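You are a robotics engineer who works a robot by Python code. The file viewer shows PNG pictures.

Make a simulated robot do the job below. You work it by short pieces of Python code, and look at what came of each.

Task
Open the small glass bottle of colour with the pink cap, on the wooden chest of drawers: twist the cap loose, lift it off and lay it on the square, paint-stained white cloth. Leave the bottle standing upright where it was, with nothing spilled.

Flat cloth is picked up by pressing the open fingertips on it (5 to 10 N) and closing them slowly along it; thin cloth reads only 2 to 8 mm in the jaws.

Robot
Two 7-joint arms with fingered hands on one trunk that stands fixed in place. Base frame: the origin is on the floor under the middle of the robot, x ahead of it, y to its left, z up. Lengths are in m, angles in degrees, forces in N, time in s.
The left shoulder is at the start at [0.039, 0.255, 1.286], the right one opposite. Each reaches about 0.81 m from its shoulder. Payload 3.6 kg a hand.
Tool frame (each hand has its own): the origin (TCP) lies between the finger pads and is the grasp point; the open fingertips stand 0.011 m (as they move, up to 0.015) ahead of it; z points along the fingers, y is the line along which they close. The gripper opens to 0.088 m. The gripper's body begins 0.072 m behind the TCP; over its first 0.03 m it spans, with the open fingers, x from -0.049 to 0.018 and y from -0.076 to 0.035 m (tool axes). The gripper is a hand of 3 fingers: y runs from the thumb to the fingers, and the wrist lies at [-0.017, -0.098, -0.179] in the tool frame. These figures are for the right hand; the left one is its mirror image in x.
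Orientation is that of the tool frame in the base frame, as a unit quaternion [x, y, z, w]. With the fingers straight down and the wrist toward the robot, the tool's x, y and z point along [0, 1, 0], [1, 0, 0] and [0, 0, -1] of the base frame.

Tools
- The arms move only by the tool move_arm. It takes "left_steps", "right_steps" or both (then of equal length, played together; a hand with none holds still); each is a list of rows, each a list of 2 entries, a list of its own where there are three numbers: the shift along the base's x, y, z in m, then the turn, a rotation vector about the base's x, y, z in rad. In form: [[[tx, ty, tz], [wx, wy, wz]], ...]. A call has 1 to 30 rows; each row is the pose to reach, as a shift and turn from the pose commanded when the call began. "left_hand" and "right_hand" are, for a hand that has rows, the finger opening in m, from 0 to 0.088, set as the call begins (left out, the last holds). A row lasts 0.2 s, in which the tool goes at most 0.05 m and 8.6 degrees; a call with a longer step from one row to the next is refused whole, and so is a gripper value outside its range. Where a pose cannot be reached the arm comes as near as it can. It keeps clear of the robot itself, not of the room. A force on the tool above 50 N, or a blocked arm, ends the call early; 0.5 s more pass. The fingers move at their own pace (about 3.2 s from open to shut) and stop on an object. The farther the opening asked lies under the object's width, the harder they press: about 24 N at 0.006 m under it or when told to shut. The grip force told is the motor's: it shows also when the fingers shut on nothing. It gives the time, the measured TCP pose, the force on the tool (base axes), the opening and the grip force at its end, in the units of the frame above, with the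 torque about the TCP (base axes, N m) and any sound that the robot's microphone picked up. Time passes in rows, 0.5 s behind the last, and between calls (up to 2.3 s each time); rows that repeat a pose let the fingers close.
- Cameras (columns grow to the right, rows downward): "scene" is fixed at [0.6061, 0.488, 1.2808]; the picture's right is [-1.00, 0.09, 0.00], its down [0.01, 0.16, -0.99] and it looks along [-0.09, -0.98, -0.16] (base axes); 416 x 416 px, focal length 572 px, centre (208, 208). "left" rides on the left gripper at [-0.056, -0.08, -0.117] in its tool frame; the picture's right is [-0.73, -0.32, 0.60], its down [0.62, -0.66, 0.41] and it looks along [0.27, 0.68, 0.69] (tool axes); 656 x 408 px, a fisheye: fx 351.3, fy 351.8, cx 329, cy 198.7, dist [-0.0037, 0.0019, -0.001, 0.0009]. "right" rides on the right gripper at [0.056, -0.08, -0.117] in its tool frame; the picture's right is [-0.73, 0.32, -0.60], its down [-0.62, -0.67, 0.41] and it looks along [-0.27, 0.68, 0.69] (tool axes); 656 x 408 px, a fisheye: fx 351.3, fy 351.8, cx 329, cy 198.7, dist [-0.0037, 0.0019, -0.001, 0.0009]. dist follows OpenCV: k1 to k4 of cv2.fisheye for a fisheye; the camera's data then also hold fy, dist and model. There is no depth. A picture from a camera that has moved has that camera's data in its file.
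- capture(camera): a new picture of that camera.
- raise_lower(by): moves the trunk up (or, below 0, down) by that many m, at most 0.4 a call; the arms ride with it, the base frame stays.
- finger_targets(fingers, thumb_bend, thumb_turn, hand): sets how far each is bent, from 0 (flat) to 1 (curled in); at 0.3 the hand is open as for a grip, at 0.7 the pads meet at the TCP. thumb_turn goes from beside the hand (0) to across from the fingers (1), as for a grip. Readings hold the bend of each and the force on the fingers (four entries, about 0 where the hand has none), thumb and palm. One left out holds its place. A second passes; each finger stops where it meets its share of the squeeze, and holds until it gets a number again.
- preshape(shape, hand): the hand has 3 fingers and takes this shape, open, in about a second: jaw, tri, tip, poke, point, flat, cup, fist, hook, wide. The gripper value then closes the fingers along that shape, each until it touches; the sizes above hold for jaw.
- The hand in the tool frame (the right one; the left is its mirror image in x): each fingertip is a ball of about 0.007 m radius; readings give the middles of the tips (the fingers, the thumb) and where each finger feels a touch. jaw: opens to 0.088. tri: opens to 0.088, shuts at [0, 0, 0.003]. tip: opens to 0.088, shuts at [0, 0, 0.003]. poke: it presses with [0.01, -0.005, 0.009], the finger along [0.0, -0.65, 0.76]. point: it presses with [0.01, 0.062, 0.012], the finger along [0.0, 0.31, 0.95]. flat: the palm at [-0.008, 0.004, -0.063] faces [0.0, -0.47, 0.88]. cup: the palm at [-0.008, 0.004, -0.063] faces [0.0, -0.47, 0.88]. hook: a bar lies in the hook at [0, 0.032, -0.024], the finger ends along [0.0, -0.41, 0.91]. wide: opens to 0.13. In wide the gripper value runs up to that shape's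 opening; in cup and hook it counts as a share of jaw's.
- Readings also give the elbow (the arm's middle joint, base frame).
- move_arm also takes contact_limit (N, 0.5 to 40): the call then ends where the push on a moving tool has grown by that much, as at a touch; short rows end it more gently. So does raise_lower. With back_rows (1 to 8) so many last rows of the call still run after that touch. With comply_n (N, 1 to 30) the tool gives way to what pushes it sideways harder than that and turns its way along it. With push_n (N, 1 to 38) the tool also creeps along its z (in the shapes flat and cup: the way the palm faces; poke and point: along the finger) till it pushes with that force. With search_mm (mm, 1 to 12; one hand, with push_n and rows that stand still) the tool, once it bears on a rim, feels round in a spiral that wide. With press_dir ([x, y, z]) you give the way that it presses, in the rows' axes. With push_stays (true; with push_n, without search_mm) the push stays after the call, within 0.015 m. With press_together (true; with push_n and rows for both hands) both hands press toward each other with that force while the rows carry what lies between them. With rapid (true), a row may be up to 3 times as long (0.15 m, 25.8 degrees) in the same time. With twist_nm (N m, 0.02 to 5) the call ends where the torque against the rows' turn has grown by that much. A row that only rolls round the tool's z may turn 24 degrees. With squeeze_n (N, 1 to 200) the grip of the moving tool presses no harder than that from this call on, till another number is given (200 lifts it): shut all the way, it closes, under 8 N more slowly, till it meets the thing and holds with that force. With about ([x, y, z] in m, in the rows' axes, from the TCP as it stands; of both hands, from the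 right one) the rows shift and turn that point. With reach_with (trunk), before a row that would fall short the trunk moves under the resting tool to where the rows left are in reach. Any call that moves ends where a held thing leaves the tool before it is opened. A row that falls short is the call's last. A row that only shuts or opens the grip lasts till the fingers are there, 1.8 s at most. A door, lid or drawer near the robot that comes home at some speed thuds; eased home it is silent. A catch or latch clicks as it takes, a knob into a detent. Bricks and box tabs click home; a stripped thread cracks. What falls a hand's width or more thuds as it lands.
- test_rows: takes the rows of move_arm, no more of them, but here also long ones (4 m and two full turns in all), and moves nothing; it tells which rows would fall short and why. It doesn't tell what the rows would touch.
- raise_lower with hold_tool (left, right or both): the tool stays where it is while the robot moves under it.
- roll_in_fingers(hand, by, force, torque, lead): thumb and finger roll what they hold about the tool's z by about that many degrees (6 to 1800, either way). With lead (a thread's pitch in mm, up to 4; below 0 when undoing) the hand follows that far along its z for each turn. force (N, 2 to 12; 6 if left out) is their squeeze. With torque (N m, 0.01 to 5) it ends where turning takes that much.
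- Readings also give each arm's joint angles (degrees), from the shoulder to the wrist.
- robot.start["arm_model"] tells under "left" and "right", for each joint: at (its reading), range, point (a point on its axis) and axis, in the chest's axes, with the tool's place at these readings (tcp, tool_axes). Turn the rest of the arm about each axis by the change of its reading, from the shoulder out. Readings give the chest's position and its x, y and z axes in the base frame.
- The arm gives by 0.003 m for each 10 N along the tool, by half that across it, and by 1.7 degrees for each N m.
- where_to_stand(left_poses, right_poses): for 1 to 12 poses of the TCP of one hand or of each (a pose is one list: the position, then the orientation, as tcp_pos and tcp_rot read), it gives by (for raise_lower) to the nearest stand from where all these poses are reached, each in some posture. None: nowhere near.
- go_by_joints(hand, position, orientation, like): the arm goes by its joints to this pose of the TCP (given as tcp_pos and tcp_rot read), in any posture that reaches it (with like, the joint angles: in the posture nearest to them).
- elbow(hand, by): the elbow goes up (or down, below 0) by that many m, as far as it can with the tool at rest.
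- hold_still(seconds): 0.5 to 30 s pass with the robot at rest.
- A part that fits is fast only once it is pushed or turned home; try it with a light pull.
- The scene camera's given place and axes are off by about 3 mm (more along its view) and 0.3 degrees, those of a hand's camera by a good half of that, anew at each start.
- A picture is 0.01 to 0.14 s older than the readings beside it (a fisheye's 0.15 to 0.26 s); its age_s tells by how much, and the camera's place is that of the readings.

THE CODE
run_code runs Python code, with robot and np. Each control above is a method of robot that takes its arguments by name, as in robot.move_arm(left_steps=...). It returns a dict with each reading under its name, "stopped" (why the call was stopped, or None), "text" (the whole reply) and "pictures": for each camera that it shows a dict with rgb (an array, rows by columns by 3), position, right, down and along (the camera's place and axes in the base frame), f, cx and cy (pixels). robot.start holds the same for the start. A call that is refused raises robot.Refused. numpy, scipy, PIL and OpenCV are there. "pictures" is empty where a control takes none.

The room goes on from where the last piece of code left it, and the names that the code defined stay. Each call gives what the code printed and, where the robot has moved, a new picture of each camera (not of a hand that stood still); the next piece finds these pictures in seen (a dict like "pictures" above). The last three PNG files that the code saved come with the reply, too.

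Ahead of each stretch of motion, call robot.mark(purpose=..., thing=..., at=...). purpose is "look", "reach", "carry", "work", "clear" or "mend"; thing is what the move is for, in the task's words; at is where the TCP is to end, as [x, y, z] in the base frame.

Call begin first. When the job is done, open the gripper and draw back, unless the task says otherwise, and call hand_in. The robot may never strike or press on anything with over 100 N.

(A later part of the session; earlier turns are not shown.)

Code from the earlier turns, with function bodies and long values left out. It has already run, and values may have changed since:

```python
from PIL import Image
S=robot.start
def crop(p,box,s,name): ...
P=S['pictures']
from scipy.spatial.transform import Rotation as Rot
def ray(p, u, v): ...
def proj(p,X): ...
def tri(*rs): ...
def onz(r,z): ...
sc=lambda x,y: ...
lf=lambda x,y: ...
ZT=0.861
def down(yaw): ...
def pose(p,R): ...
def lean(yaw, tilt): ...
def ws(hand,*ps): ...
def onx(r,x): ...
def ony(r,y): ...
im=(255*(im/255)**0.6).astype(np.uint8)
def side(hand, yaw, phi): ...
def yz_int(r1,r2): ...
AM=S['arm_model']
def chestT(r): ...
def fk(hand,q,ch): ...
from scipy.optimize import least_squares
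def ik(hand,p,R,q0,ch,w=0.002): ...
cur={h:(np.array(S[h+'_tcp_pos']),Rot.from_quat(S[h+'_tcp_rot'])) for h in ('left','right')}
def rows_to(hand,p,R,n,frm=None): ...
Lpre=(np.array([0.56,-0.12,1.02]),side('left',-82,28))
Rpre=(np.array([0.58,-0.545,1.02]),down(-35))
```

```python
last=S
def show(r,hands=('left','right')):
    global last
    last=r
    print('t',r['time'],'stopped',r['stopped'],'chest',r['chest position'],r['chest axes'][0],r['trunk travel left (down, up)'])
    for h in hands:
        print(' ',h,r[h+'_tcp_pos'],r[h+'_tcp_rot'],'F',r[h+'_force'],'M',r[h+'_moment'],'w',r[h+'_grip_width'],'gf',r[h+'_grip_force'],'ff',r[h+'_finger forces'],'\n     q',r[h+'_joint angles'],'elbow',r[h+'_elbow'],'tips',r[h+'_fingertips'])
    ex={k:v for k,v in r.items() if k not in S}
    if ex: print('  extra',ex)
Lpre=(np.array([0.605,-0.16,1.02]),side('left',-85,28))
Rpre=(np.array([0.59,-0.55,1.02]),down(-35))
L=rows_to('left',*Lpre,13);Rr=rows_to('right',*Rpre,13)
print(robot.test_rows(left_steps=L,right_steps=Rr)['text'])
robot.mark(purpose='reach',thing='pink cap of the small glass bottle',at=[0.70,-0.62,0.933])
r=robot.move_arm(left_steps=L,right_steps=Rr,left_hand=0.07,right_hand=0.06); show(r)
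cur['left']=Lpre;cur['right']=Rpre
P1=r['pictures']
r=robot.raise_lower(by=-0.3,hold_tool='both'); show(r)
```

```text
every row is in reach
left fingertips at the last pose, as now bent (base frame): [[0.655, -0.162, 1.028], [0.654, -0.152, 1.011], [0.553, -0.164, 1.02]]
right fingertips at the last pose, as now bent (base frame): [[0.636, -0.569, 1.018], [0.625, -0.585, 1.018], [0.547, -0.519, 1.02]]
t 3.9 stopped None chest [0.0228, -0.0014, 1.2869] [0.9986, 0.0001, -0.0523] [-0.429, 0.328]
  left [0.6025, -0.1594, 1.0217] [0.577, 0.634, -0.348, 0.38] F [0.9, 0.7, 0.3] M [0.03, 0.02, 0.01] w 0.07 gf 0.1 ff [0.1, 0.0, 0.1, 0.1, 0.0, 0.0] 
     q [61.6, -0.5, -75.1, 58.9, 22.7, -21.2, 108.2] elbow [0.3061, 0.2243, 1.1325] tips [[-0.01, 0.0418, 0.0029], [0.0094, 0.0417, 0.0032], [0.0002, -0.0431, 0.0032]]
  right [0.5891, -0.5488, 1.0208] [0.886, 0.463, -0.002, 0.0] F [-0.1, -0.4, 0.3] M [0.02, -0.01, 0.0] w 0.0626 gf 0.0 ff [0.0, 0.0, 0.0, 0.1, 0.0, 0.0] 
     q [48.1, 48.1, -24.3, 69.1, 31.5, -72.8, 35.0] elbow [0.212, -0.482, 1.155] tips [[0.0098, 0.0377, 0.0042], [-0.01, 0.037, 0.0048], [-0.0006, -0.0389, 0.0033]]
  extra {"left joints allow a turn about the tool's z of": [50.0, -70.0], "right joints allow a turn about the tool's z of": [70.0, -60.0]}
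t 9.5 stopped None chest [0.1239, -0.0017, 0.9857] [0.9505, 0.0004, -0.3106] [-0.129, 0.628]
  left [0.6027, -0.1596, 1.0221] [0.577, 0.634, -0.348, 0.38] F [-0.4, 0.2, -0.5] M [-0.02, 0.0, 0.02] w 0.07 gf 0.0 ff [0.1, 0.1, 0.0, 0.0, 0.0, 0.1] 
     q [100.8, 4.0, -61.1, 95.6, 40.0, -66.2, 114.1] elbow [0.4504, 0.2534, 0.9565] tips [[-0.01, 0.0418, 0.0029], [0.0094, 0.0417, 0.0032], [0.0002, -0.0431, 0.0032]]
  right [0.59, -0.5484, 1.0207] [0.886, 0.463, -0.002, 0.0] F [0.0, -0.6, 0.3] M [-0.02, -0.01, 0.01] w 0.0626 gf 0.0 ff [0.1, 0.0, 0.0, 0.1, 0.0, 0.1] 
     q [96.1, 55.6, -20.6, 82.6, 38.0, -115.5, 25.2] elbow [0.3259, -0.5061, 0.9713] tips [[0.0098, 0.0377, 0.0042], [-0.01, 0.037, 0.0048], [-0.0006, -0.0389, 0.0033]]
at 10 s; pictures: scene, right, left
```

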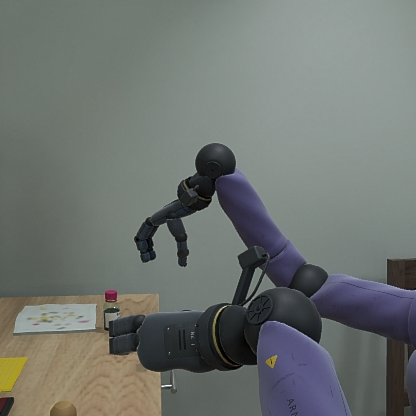

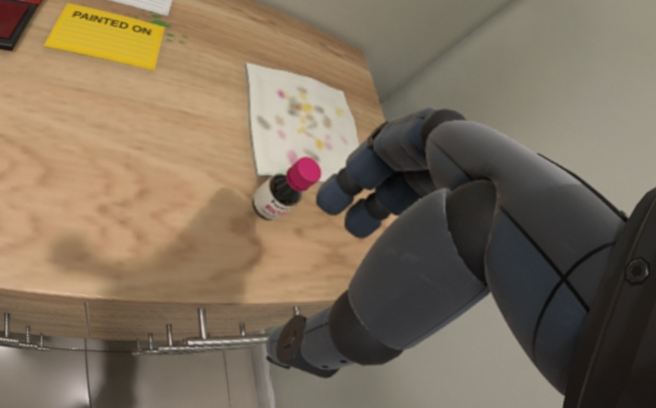

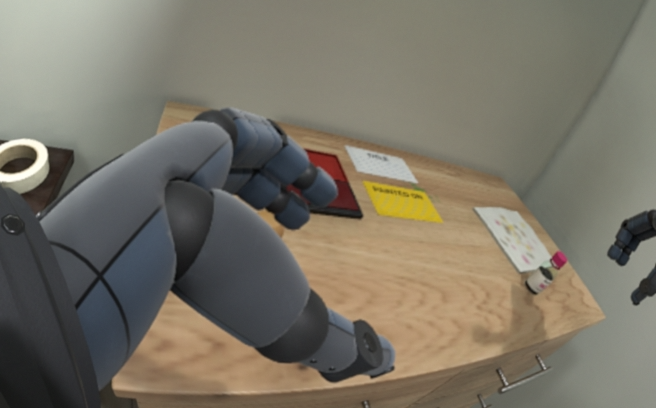

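```python
P2={c:robot.capture(camera=c)['pictures'][c] for c in ('scene','right','left')}
def pinkmask(rgb):
    a=rgb.astype(float); return (a[...,0]-a[...,1]>55)&(a[...,2]-a[...,1]>12)
from scipy import ndimage as ndi
def capblob(p,near=None):
    m=pinkmask(p['rgb']); lab,n=ndi.label(m)
    sz=ndi.sum(m,lab,range(1,n+1)); k=np.argmax(sz)+1
    v,u=np.nonzero(lab==k); return u.mean()+.5,v.mean()+.5,len(u),(u.min(),u.max()+1,v.min(),v.max()+1)
rs=[]
for n,p in [('s',P2['scene']),('r',P2['right']),('l',P2['left']),('l0',P['left'])]:
    b=capblob(p); print(n,b); rs.append(ray(p,b[0],b[1]))
print(tri(*rs),tri(*rs[:2]),tri(rs[1],rs[2]),tri(rs[1],rs[3]))
from PIL import ImageDraw
def circ(c,r,z,n=48):
    a=np.linspace(0,2*np.pi,n); return np.stack([c[0]+r*np.cos(a),c[1]+r*np.sin(a),np.full(n,z)],1)
def overlay(p,box,s,curves,name,gamma=1):
    a=(255*(p['rgb']/255.)**gamma).astype(np.uint8)
    im=Image.fromarray(a).crop(box); im=im.resize((im.width*s,im.height*s),Image.BICUBIC); d=ImageDraw.Draw(im)
    for c in curves:
        uv=(proj(p,c)-np.array(box[:2]))*s
        if len(uv)==1: d.ellipse([uv[0,0]-3,uv[0,1]-3,uv[0,0]+3,uv[0,1]+3],outline=(0,255,0))
        else: d.line([tuple(x) for x in uv],fill=(0,255,255),width=1)
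    im.save(name)
B0=tri(*rs)[0]
cv=[circ(B0,.012,B0[2]+.009),circ(B0,.012,B0[2]-.009),circ(B0,.0162,ZT)]
overlay(P2['right'],(240,145,340,235),10,cv,'a.png')
overlay(P2['scene'],(85,280,135,340),16,cv,'b.png')
overlay(P2['left'],(515,240,580,305),14,cv,'c.png')
```

```text
s (np.float64(111.1951219512195), np.float64(294.6951219512195), 82, (np.int64(106), np.int64(116), np.int64(290), np.int64(299)))
r (np.float64(303.81081081081084), np.float64(173.95085995085995), 814, (np.int64(287), np.int64(321), np.int64(157), np.int64(191)))
l (np.float64(559.7887323943662), np.float64(259.21830985915494), 142, (np.int64(553), np.int64(567), np.int64(252), np.int64(267)))
l0 (np.float64(603.692), np.float64(9.988), 125, (np.int64(598), np.int64(609), np.int64(3), np.int64(17)))
(array([ 0.6979, -0.6156,  0.9325]), [0.0025, 0.0023, 0.0015, 0.0012]) (array([ 0.6987, -0.6142,  0.9323]), [0.002, 0.002]) (array([ 0.6947, -0.6111,  0.9348]), [0.0, 0.0]) (array([ 0.6842, -0.5994,  0.95  ]), [0.0001, 0.0001])
at 10 s; pictures: a.png, b.png, c.png
```

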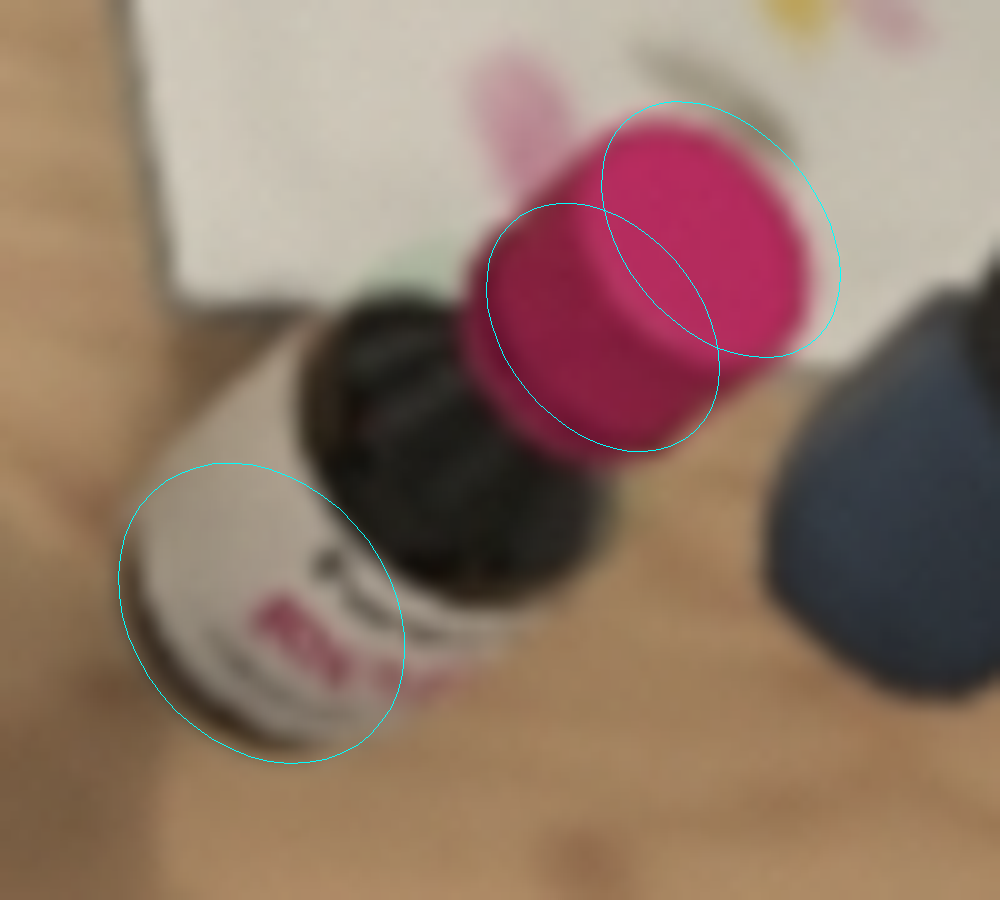

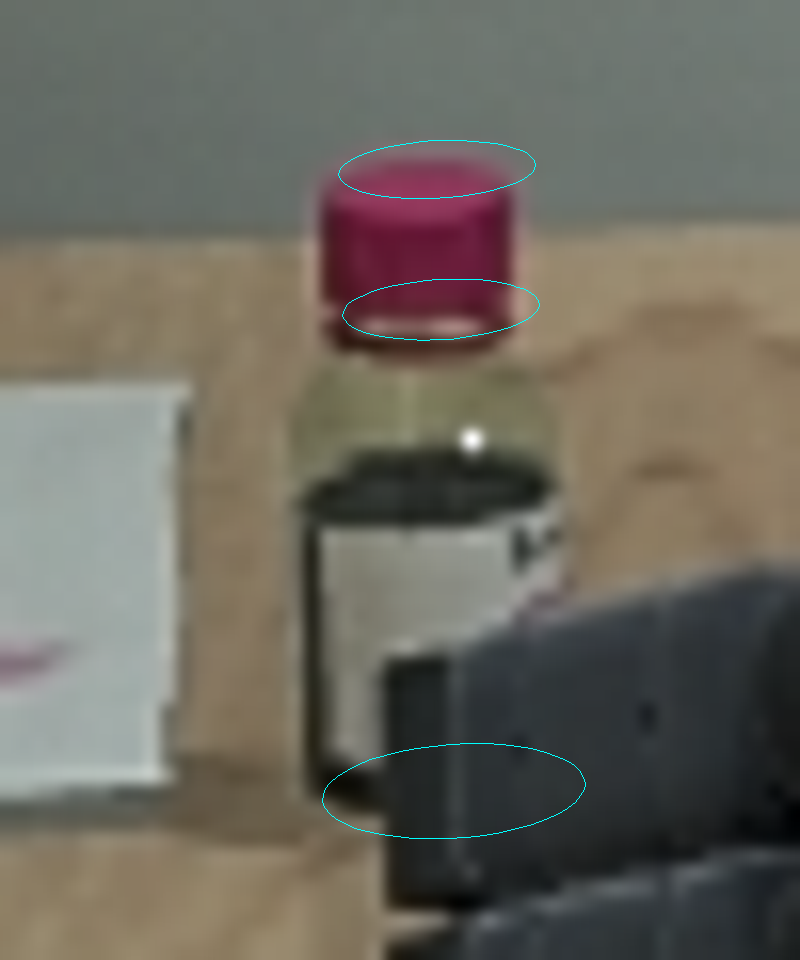

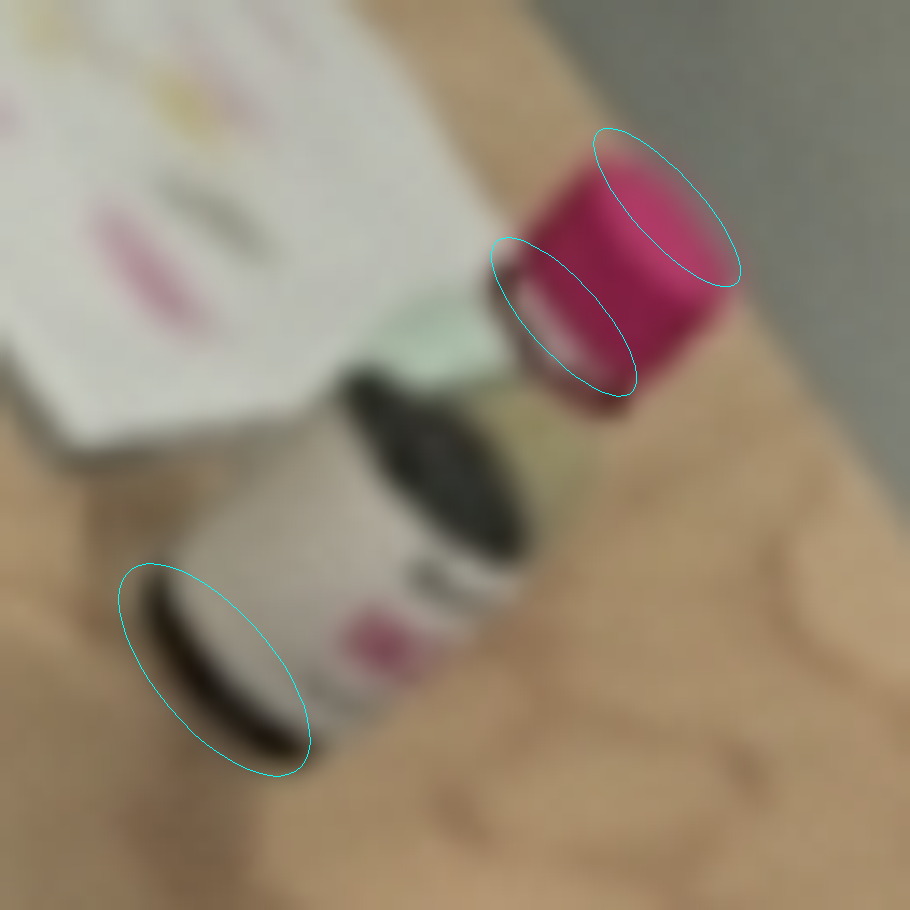

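```python
rs=[ray(P2['right'],309.2,169.5),ray(P2['scene'],85+417/16,280+192/16),ray(P2['left'],515+662/14,240+222/14),lf(665,56)]
print(tri(*rs),tri(*rs[:3]))
for z in (0.937,0.939,0.941): print(z,onz(rs[0],z))
ch=chestT(last)
for h in ('left','right'):
    t,A,pts=fk(h,last[h+'_joint angles'],ch); print(h,t,last[h+'_tcp_pos'],pts[[1,3,5]])
for yaw in (-55,-45,-35,-25,-15):
    T=(np.array([0.698,-0.615,0.9355]),down(yaw))
    q,e,ea=ik('right',*T,np.array(last['right_joint angles']),ch)
    print(yaw,q,round(e,4),round(ea,2),ws('right',T),robot.test_rows(right_steps=rows_to('right',*T,8))['text'].split('\n')[:-1])
for p in ([0.765,-0.645,0.88],[0.775,-0.65,0.88],[0.79,-0.665,0.88]):
    print(p,[(t,ws('right',(p,lean(-28,t)))) for t in (0,5,10,15,20,25,30,35,40)])
print(ws('left',([0.65,-0.28,0.889],side('left',-85,28))))
```

```text
(array([ 0.6989, -0.6167,  0.9386]), [0.0019, 0.0017, 0.0015, 0.0011]) (array([ 0.6986, -0.6155,  0.9388]), [0.0012, 0.0018, 0.0017])
0.937 [ 0.6987 -0.6156  0.937 ]
0.939 [ 0.6973 -0.614   0.939 ]
0.941 [ 0.6959 -0.6124  0.941 ]
left [ 0.6013 -0.1578  1.0236] [0.6027, -0.1596, 1.0221] [[ 0.1403  0.2548  0.981 ]
 [ 0.4526  0.2513  0.956 ]
 [ 0.4887 -0.0014  1.0925]]
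right [ 0.5874 -0.5467  1.0245] [0.59, -0.5484, 1.0207] [[ 0.1405 -0.2544  0.9811]
 [ 0.3271 -0.5059  0.9699]
 [ 0.4979 -0.5042  1.2036]]
-55 [104.3098  42.131  -32.6725  40.7274  19.5057 -89.3287  32.6871] 0.0 0.0 None ['every row is in reach']
-45 [102.8956  43.8957 -30.2516  42.5533  24.427  -87.1739  22.97  ] 0.0 0.0 None ['every row is in reach']
-35 [102.6259  44.8905 -28.1097  41.9044  29.4006 -85.0431  12.306 ] 0.0 0.0 None ['every row is in reach']
-25 [103.724   45.0457 -26.2184  38.645   34.0195 -83.2302   0.5027] 0.0 0.0 None ['every row is in reach']
-15 [106.8826  44.143  -24.6454  31.8055  37.6379 -81.6417 -12.7903] 0.0 0.0 None ['every row is in reach']
[0.765, -0.645, 0.88] [(0, None), (5, None), (10, None), (15, None), (20, -0.1), (25, -0.1), (30, -0.1), (35, -0.1), (40, -0.1)]
[0.775, -0.65, 0.88] [(0, None), (5, None), (10, None), (15, None), (20, None), (25, -0.1), (30, -0.1), (35, -0.1), (40, -0.1)]
[0.79, -0.665, 0.88] [(0, None), (5, None), (10, None), (15, None), (20, None), (25, None), (30, -0.1), (35, -0.1), (40, -0.1)]
-0.1
at 10 s; pictures: scene
```

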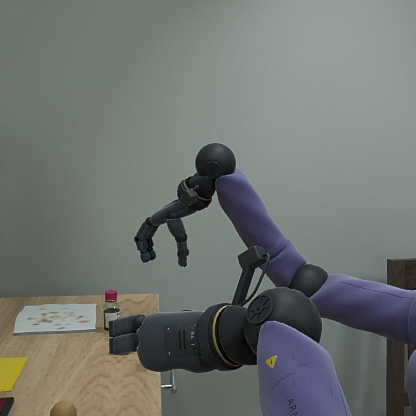

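```python
def chest_at(by):
    # extrapolated
    x=0.1239+(-by)*0.42; pitch=np.radians(18.1+(-by)*65)
    return np.array([x,-0.0017,0.9857+by]),Rot.from_euler('y',pitch).as_matrix()
SP=np.array([0.65,-0.28])
for yaw in (-95,-85,-75):
    T=(np.r_[SP,0.889],side('left',yaw,28))
    print('L',yaw,robot.test_rows(left_steps=rows_to('left',*T,8))['text'].split('\n')[:-1])
    for by in (0,-0.1):
        q,e,ea=ik('left',*T,np.array(last['left_joint angles']),chest_at(by)); print('   ',by,q.round(0),round(e,4),fk('left',q,chest_at(by))[2][3])
for by in (0,-0.06,-0.12):
    q=np.array([96,55,-20,82,38,-100,25.])
    print('by',by)
    for yaw in list(range(-35,-100,-20))+list(range(-80,121,20)):
        q,e,ea=ik('right',np.r_[SP,0.936],down(yaw),q,chest_at(by)); print('  ',yaw,q.round(0),round(e,4),round(ea,1),fk('right',q,chest_at(by))[2][3])
    for p in ([0.765,-0.645,0.88],[0.78,-0.655,0.88],[0.80,-0.67,0.88]):
        o=[]
        for t in (0,5,10,15,20,25,30):
            sh=fk('right',q,chest_at(by))[2][1]; w=p+lean(-30,t).apply([-0.017,-0.098,-0.179]); o.append((t,round(float(np.linalg.norm(w-sh)),3)))
        print(p,o)
    print('cap',np.linalg.norm(np.array([0.698,-0.615,0.96])+down(-30).apply([-0.017,-0.098,-0.179])-sh))
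for t in (15,20,25,30): print(t,robot.test_rows(right_steps=rows_to('right',[0.78,-0.655,0.88],lean(-30,t),8))['text'].split('\n')[:-1])
```

```text
L -95 ['every row is in reach']
    0 [ 93. -16. -70.  55.  45. -35.  92.] 0.0 [0.4258 0.1429 0.9162]
    -0.1 [107. -15. -63.  66.  44. -50.  98.] 0.0 [0.4751 0.1478 0.8543]
L -85 ['every row is in reach']
    0 [ 92. -17. -71.  60.  27. -43. 113.] 0.0 [0.4227 0.1381 0.9115]
    -0.1 [107. -17. -65.  70.  32. -57. 114.] 0.0 [0.472  0.1393 0.8558]
L -75 ['every row is in reach']
    0 [ 92. -20. -73.  61.  16. -53. 127.] 0.0 [0.4171 0.1244 0.913 ]
    -0.1 [109. -20. -67.  70.  23. -66. 125.] 0.0 [0.4656 0.1235 0.8609]
by 0
   -35 [ 102.   39.  -56.   97.   47. -115.   72.] 0.0 0.0 [ 0.4    -0.4297  0.9692]
   -55 [ 118.   37.  -80.   91.   60. -115.   97.] 0.0 0.0 [ 0.4009 -0.4213  1.0322]
   -75 [ 129.   31.  -98.   82.   75. -115.  116.] 0.0 0.0 [ 0.4046 -0.3922  1.0788]
   -95 [ 135.   24. -112.   71.   90. -115.  131.] 0.0 0.0 [ 0.4096 -0.3539  1.1076]
   -80 [ 137.   28. -112.   79.   86. -109.  121.] 0.0 0.0 [ 0.3977 -0.3763  1.1126]
   -60 [ 139.   34. -111.   89.   80. -100.  107.] 0.0 0.0 [ 0.3803 -0.407   1.1134]
   -40 [ 140.   41. -110.   96.   77.  -90.   91.] 0.0 0.0 [ 0.362  -0.437   1.1072]
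   -20 [ 139.   47. -108.   99.   77.  -79.   72.] 0.0 0.0 [ 0.3447 -0.4631  1.0953]
   0 [ 137.   52. -106.   99.   82.  -70.   49.] 0.0 0.0 [ 0.3322 -0.4817  1.0804]
   20 [ 133.   54. -101.   95.   92.  -64.   22.] 0.0 0.0 [ 0.3287 -0.4906  1.0651]
   40 [128.  54. -95.  87. 106. -65.  -7.] 0.0 0.0 [ 0.3368 -0.4886  1.051 ]
   60 [123.  50. -89.  76. 117. -73. -33.] 0.0 0.0 [ 0.355  -0.475   1.0408]
   80 [120.  44. -86.  64. 124. -85. -56.] 0.0 0.0 [ 0.3798 -0.4491  1.0366]
   100 [ 119.   35.  -84.   48.  126. -100.  -78.] 0.0 0.0 [ 0.4067 -0.4097  1.0385]
   120 [ 122.   23.  -94.   27.  132. -115. -103.] 0.0 0.0 [ 0.4309 -0.3485  1.0521]
[0.765, -0.645, 0.88] [(0, 0.644), (5, 0.628), (10, 0.613), (15, 0.598), (20, 0.585), (25, 0.574), (30, 0.563)]
[0.78, -0.655, 0.88] [(0, 0.662), (5, 0.646), (10, 0.631), (15, 0.616), (20, 0.603), (25, 0.592), (30, 0.581)]
[0.8, -0.67, 0.88] [(0, 0.687), (5, 0.671), (10, 0.656), (15, 0.641), (20, 0.628), (25, 0.617), (30, 0.606)]
cap 0.5888448640356306
by -0.06
   -35 [ 122.   42.  -67.   97.   61. -115.   76.] 0.0 0.0 [ 0.4106 -0.4418  0.9745]
   -55 [ 136.   38.  -89.   92.   72. -115.   98.] 0.0 0.0 [ 0.4053 -0.4239  1.0295]
   -75 [ 146.   31. -106.   83.   85. -115.  115.] 0.0 0.0 [ 0.404  -0.3902  1.0713]
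   -95 [ 151.   22. -121.   72.  100. -115.  129.] 0.0 0.0 [ 0.406  -0.3483  1.0977]
   -80 [ 153.   26. -120.   80.   95. -109.  119.] 0.0 0.0 [ 0.393  -0.3702  1.102 ]
   -60 [ 155.   33. -118.   90.   90. -100.  105.] 0.0 0.0 [ 0.3754 -0.4013  1.1006]
   -40 [ 156.   40. -116.   96.   86.  -91.   89.] 0.0 0.0 [ 0.3587 -0.4324  1.0911]
   -20 [ 155.   46. -113.   99.   86.  -81.   70.] 0.0 0.0 [ 0.3445 -0.4598  1.075 ]
   0 [ 153.   51. -110.   99.   90.  -73.   47.] 0.0 0.0 [ 0.3357 -0.4797  1.0561]
   20 [ 149.   54. -105.   95.   99.  -69.   22.] 0.0 0.0 [ 0.3355 -0.4897  1.0383]
   40 [143.  54. -99.  87. 111. -70.  -5.] 0.0 0.0 [ 0.3456 -0.489   1.0238]
   60 [138.  51. -94.  78. 122. -77. -30.] 0.0 0.0 [ 0.3649 -0.477   1.0144]
   80 [134.  45. -90.  65. 129. -89. -52.] 0.0 0.0 [ 0.3901 -0.4535  1.0103]
   100 [ 131.   37.  -88.   51.  132. -103.  -73.] 0.0 0.0 [ 0.417  -0.4177  1.0111]
   120 [ 136.   26. -108.   34.  146. -115.  -99.] 0.0 0.0 [ 0.4356 -0.365   1.0342]
[0.765, -0.645, 0.88] [(0, 0.634), (5, 0.618), (10, 0.602), (15, 0.586), (20, 0.572), (25, 0.559), (30, 0.547)]
[0.78, -0.655, 0.88] [(0, 0.652), (5, 0.635), (10, 0.619), (15, 0.604), (20, 0.59), (25, 0.577), (30, 0.565)]
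[0.8, -0.67, 0.88] [(0, 0.676), (5, 0.66), (10, 0.644), (15, 0.629), (20, 0.614), (25, 0.601), (30, 0.59)]
cap 0.58929183712041
by -0.12
   -35 [ 141.   42.  -76.   95.   72. -115.   77.] 0.0 0.0 [ 0.4145 -0.4424  0.9713]
   -55 [ 153.   37.  -96.   89.   82. -115.   96.] 0.0 0.0 [ 0.4036 -0.4183  1.0198]
   -75 [ 162.   29. -113.   81.   94. -115.  112.] 0.0 0.0 [ 0.3979 -0.3801  1.0575]
   -95 [ 166.   19. -130.   70.  109. -115.  123.] 0.0 0.0 [ 0.3972 -0.3324  1.0812]
   -80 [ 169.   23. -128.   79.  105. -109.  113.] 0.0 0.0 [ 0.3826 -0.3548  1.0853]
   -60 [ 170.   30. -123.   87.   98. -101.  100.] 0.0 0.0 [ 0.3679 -0.3901  1.0788]
   -40 [ 170.   38. -119.   94.   94.  -93.   84.] 0.0 0.0 [ 0.3554 -0.424   1.0645]
   -20 [ 169.   44. -116.   96.   94.  -85.   66.] 0.0 0.0 [ 0.3452 -0.4525  1.0462]
   0 [ 166.   49. -111.   96.   98.  -78.   44.] 0.0 0.0 [ 0.3409 -0.4732  1.0254]
   20 [ 162.   52. -106.   92.  106.  -74.   20.] 0.0 0.0 [ 0.3445 -0.4839  1.0066]
   40 [ 156.   52. -101.   85.  116.  -76.   -5.] 0.0 0.0 [ 0.357  -0.4838  0.9925]
   60 [150.  50. -96.  75. 126. -83. -28.] 0.0 0.0 [ 0.3774 -0.4725  0.984 ]
   80 [146.  44. -91.  64. 132. -94. -49.] 0.0 0.0 [ 0.403  -0.4497  0.9807]
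   100 [ 143.   36.  -89.   50.  135. -108.  -69.] 0.0 0.0 [ 0.4299 -0.4148  0.9818]
   120 [ 153.   25. -129.   37.  164. -115. -100.] 0.0009 1.3 [ 0.4337 -0.3628  1.024 ]
[0.765, -0.645, 0.88] [(0, 0.631), (5, 0.614), (10, 0.597), (15, 0.581), (20, 0.566), (25, 0.551), (30, 0.538)]
[0.78, -0.655, 0.88] [(0, 0.649), (5, 0.631), (10, 0.615), (15, 0.598), (20, 0.583), (25, 0.569), (30, 0.556)]
[0.8, -0.67, 0.88] [(0, 0.672), (5, 0.655), (10, 0.639), (15, 0.622), (20, 0.607), (25, 0.593), (30, 0.58)]
cap 0.5971167581710534
15 ['right hand would fall short: row 8 (row 8: the arm is stretched; short by 0.019 m and 1.0 degrees; the last pose is in reach with the trunk moved by -0.05 m; with reach_with the robot looks for a place from which the rows are in reach)']
20 ['every row is in reach']
25 ['every row is in reach']
30 ['every row is in reach']
at 10 s; pictures: scene
```

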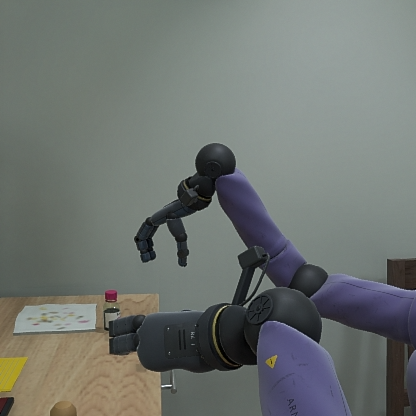

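```python
from scipy.spatial.transform import Slerp
from scipy.interpolate import PchipInterpolator
def meas(h): return (np.array(last[h+'_tcp_pos']),Rot.from_quat(last[h+'_tcp_rot']))
def path(hand,wps,v=0.035,w=6.0,n=None,frm=None):
    p0,Ra=frm or cur[hand]
    ps=np.array([p0]+[np.array(p,float) for p,_ in wps]); Rs=[Ra]+[R for _,R in wps]
    d=[max(np.linalg.norm(ps[i+1]-ps[i])/v,np.degrees((Rs[i+1]*Rs[i].inv()).magnitude())/w,1e-3) for i in range(len(wps))]
    T=np.r_[0,np.cumsum(d)]; n=n or max(2,int(np.ceil(T[-1])))
    f=PchipInterpolator(T,ps); sl=Slerp(T,Rot.concatenate(Rs)); out=[]
    for i in range(1,n+1):
        s=i/n; s=min(T[-1],T[-1]*(0.4*s+0.6*(3*s*s-2*s**3)))
        out.append([(f(s)-p0).tolist(),(sl(s)*Ra.inv()).as_rotvec().tolist()])
    return out
def go(left=None,right=None,v=0.035,w=6.0,n=None,hold=0,test=False,**kw):
    W={h:x for h,x in (('left',left),('right',right)) if x}
    n=n or max(len(path(h,x,v,w)) for h,x in W.items())
    st={h+'_steps':path(h,x,v,w,n) for h,x in W.items()}
    for k in st: st[k]=st[k]+[st[k][-1]]*hold
    t=robot.test_rows(**st)['text']
    if test or not t.startswith('every row'):
        print('TEST',n,t); return None
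    r=robot.move_arm(**st,**kw); show(r,tuple(W))
    for h,x in W.items():
        cur[h]=(np.array(x[-1][0],float),x[-1][1]) if r['stopped'] is None else meas(h)
    return r
cur['left']=meas('left');cur['right']=meas('right')
B0=np.array([0.698,-0.615])
robot.mark(purpose='reach',thing='pink cap of the small glass bottle',at=[0.698,-0.615,0.9355])
r=go(right=[([0.665,-0.594,0.98],down(-35)),(np.r_[B0,0.956],down(-35))],v=0.028)
```

```text
t 11.6 stopped None chest [0.1242, -0.0017, 0.9857] [0.9505, 0.0005, -0.3109] [-0.129, 0.628]
  right [0.6976, -0.6152, 0.9571] [0.888, 0.459, 0.003, -0.001] F [1.1, -0.1, 0.3] M [0.03, -0.02, -0.01] w 0.0626 gf 0.0 ff [0.0, 0.0, 0.0, 0.0, 0.0, 0.0] 
     q [106.7, 43.6, -28.0, 39.6, 27.4, -86.7, 11.2] elbow [0.3746, -0.4599, 1.0049] tips [[0.0098, 0.0377, 0.0042], [-0.01, 0.037, 0.0048], [-0.0006, -0.0389, 0.0033]]
  extra {"right joints allow a turn about the tool's z of": [40.0, -20.0]}
at 12 s; pictures: scene, right
```

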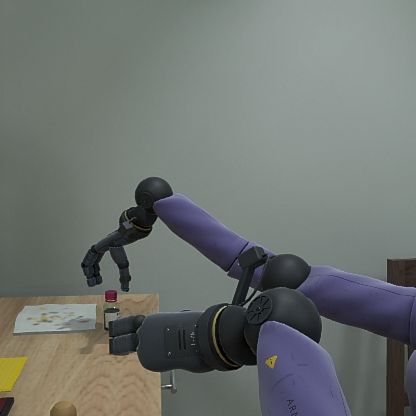

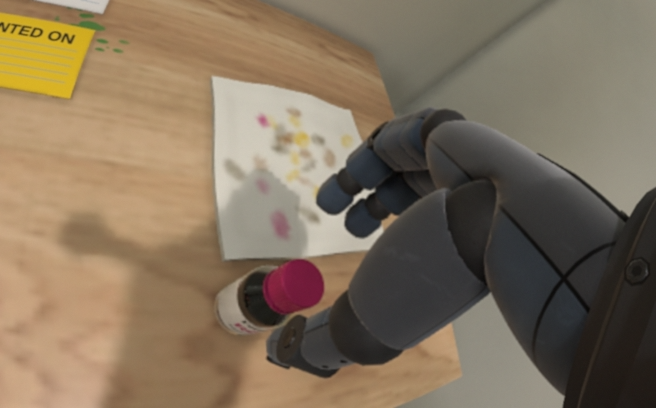

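```python
def snap(): return {c:robot.capture(camera=c)['pictures'][c] for c in ('scene','right','left')}
P3=snap()
def tips(h):
    p,R=meas(h); return p+R.apply(np.array(last[h+'_fingertips']))
def ball(p,c,r=0.007):
    d=c-np.array(p['position']);d/=np.linalg.norm(d);a=np.cross(d,[0.3,0.2,1]);a/=np.linalg.norm(a);b=np.cross(d,a)
    t=np.linspace(0,2*np.pi,30);return c+r*(np.outer(np.cos(t),a)+np.outer(np.sin(t),b))
def bot(B,dz=0): return [circ(B,.0118,.9385+dz),circ(B,.0118,.9255+dz),circ(B,.0162,ZT+dz),circ(B,.0162,.908+dz)]
for c,box,s,nm in (('right',(200,160,400,380),5,'a.png'),('scene',(75,255,145,335),13,'b.png'),('left',(520,205,615,300),11,'c.png')):
    overlay(P3[c],box,s,bot(B0)+[ball(P3[c],t) for t in tips('right')],nm,0.7)
```

```text
at 12 s; pictures: a.png, b.png, c.png
```

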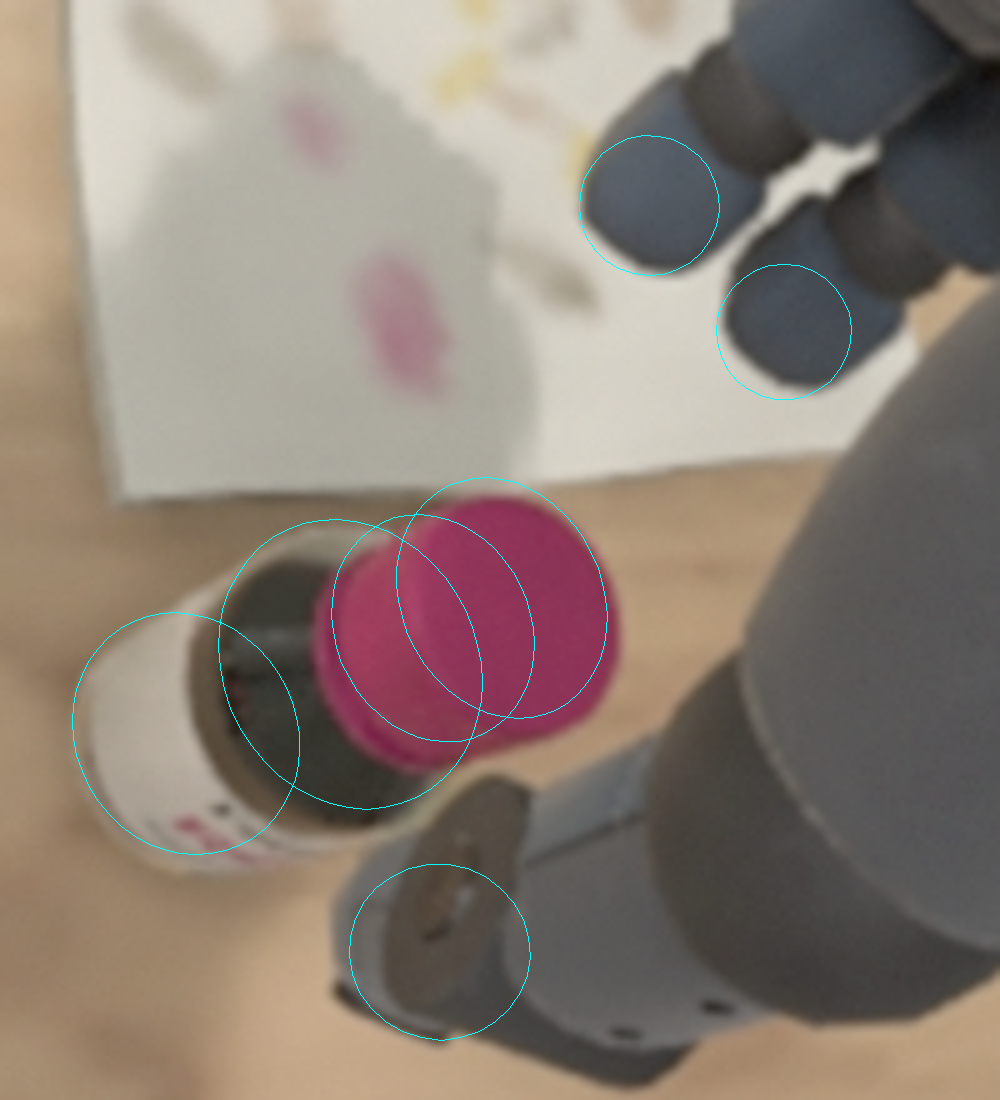

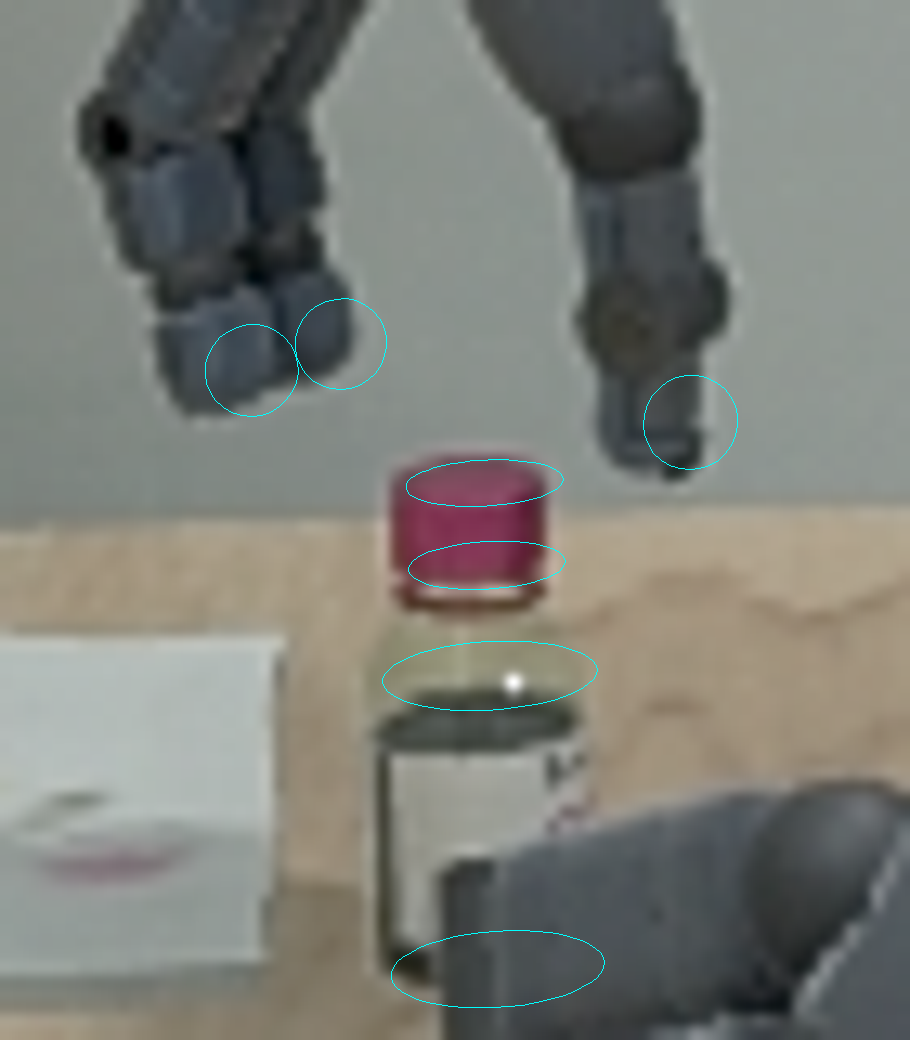

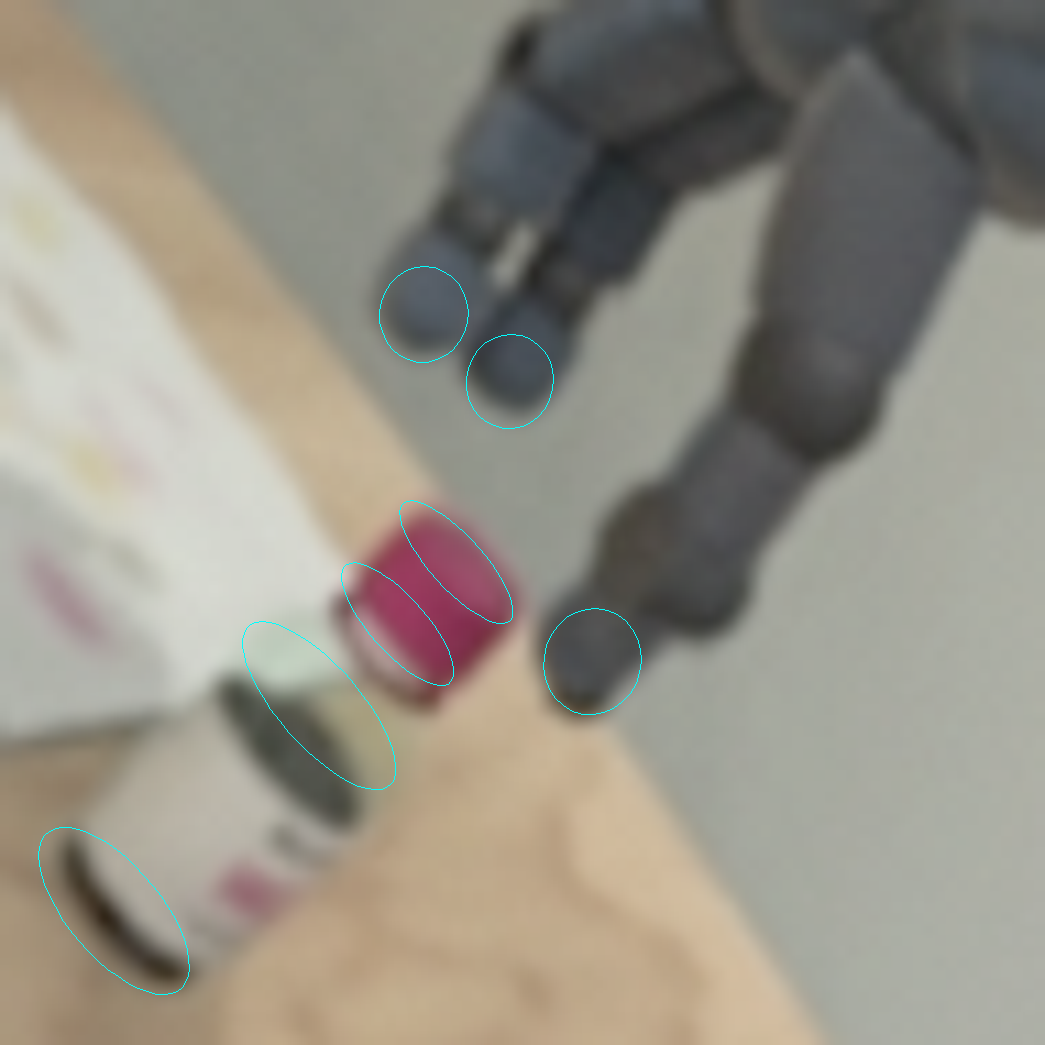

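```python
bias={'scene':np.array([-2.7,0.0]),'right':np.array([0.8,-1.2]),'left':np.array([-0.2,-0.5])}
def cray(Pn,c,u,v): return ray(Pn[c],u-bias[c][0],v-bias[c][1])
X,e=tri(cray(P3,'right',200+515/5,160+617/5),cray(P3,'scene',75+469/13,255+478/13),cray(P3,'left',520+466/11,205+566/11),cray(P2,'right',309.2,169.5))
print(X,e)
assert np.linalg.norm(X[:2]-[0.695,-0.614])<0.003
B0=X[:2]; ZG=0.9362
r=go(right=[(np.r_[B0,ZG],down(-35))],n=3,hold=8,right_hand=0.0)
print(r['text'])
P4=snap()
for c,box,s,nm in (('right',(200,160,400,380),5,'a.png'),('scene',(75,255,145,335),13,'b.png'),('left',(520,205,615,300),11,'c.png')):
    overlay(P4[c],box,s,[],nm,0.7)
```

```text
[ 0.6951 -0.6132  0.9399] [0.0008, 0.0002, 0.0001, 0.0008]
t 14.3 stopped None chest [0.1243, -0.0018, 0.9856] [0.9504, 0.0005, -0.3109] [-0.129, 0.628]
  right [0.6943, -0.6126, 0.9371] [0.888, 0.459, 0.002, -0.002] F [0.4, 0.9, 0.6] M [0.02, -0.02, 0.01] w 0.0088 gf 16.8 ff [10.8, 15.8, 0.0, 0.0, 23.4, 0.0] 
     q [100.9, 45.6, -26.4, 46.0, 29.0, -87.5, 13.6] elbow [0.3671, -0.4689, 0.9796] tips [[0.0104, 0.0091, 0.0041], [-0.0097, 0.0084, 0.0035], [0.0018, -0.0197, 0.0024]]
  extra {'left_mean force': [-0.02, -0.03, 0.07], 'right_mean force': [0.09, -0.11, 0.02], 'right_touch': [[0.006, 0.0064, 0.0042], [-0.0077, 0.0049, 0.0043], [0.0018, -0.0152, 0.0025]], "right joints allow a turn about the tool's z of": [40.0, -30.0]}
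time: 14.3
left_tcp_pos: [0.6028, -0.1596, 1.0218]
left_tcp_rot: [0.577, 0.634, -0.348, 0.38]
left_force: [0.1, -0.2, 0.3]
left_mean force: [-0.02, -0.03, 0.07]
left_moment: [0.01, 0.0, -0.01]
left_grip_width: 0.07
left_grip_force: 0.0
left_shape: jaw
left_bend: [0.38, 0.38, 0.98]
left_finger forces: [0.1, 0.0, 0.0, 0.0, 0.0, 0.0]
left_fingertips: [[-0.01, 0.0418, 0.0029], [0.0094, 0.0417, 0.0032], [0.0002, -0.0431, 0.0032]]
left_joint angles: [100.8, 4.0, -61.1, 95.6, 40.0, -66.2, 114.1]
left_elbow: [0.4504, 0.2534, 0.9565]
right_tcp_pos: [0.6943, -0.6126, 0.9371]
right_tcp_rot: [0.888, 0.459, 0.002, -0.002]
right_force: [0.4, 0.9, 0.6]
right_mean force: [0.09, -0.11, 0.02]
right_moment: [0.02, -0.02, 0.01]
right_grip_width: 0.0088
right_grip_force: 16.8
right_shape: jaw
right_bend: [0.68, 0.6, 1.0]
right_finger forces: [10.8, 15.8, 0.0, 0.0, 23.4, 0.0]
right_fingertips: [[0.0104, 0.0091, 0.0041], [-0.0097, 0.0084, 0.0035], [0.0018, -0.0197, 0.0024]]
right_touch: [[0.006, 0.0064, 0.0042], [-0.0077, 0.0049, 0.0043], [0.0018, -0.0152, 0.0025]]
right_joint angles: [100.9, 45.6, -26.4, 46.0, 29.0, -87.5, 13.6]
right_elbow: [0.3671, -0.4689, 0.9796]
right joints allow a turn about the tool's z of: [40.0, -30.0]
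trunk travel left (down, up): [-0.129, 0.628]
chest position: [0.1243, -0.0018, 0.9856]
chest axes: [[0.9504, 0.0005, -0.3109], [0.0, 1.0, 0.0015], [0.3109, -0.0014, 0.9504]]
at 14 s; pictures: scene, right, a.png, b.png, c.png
```

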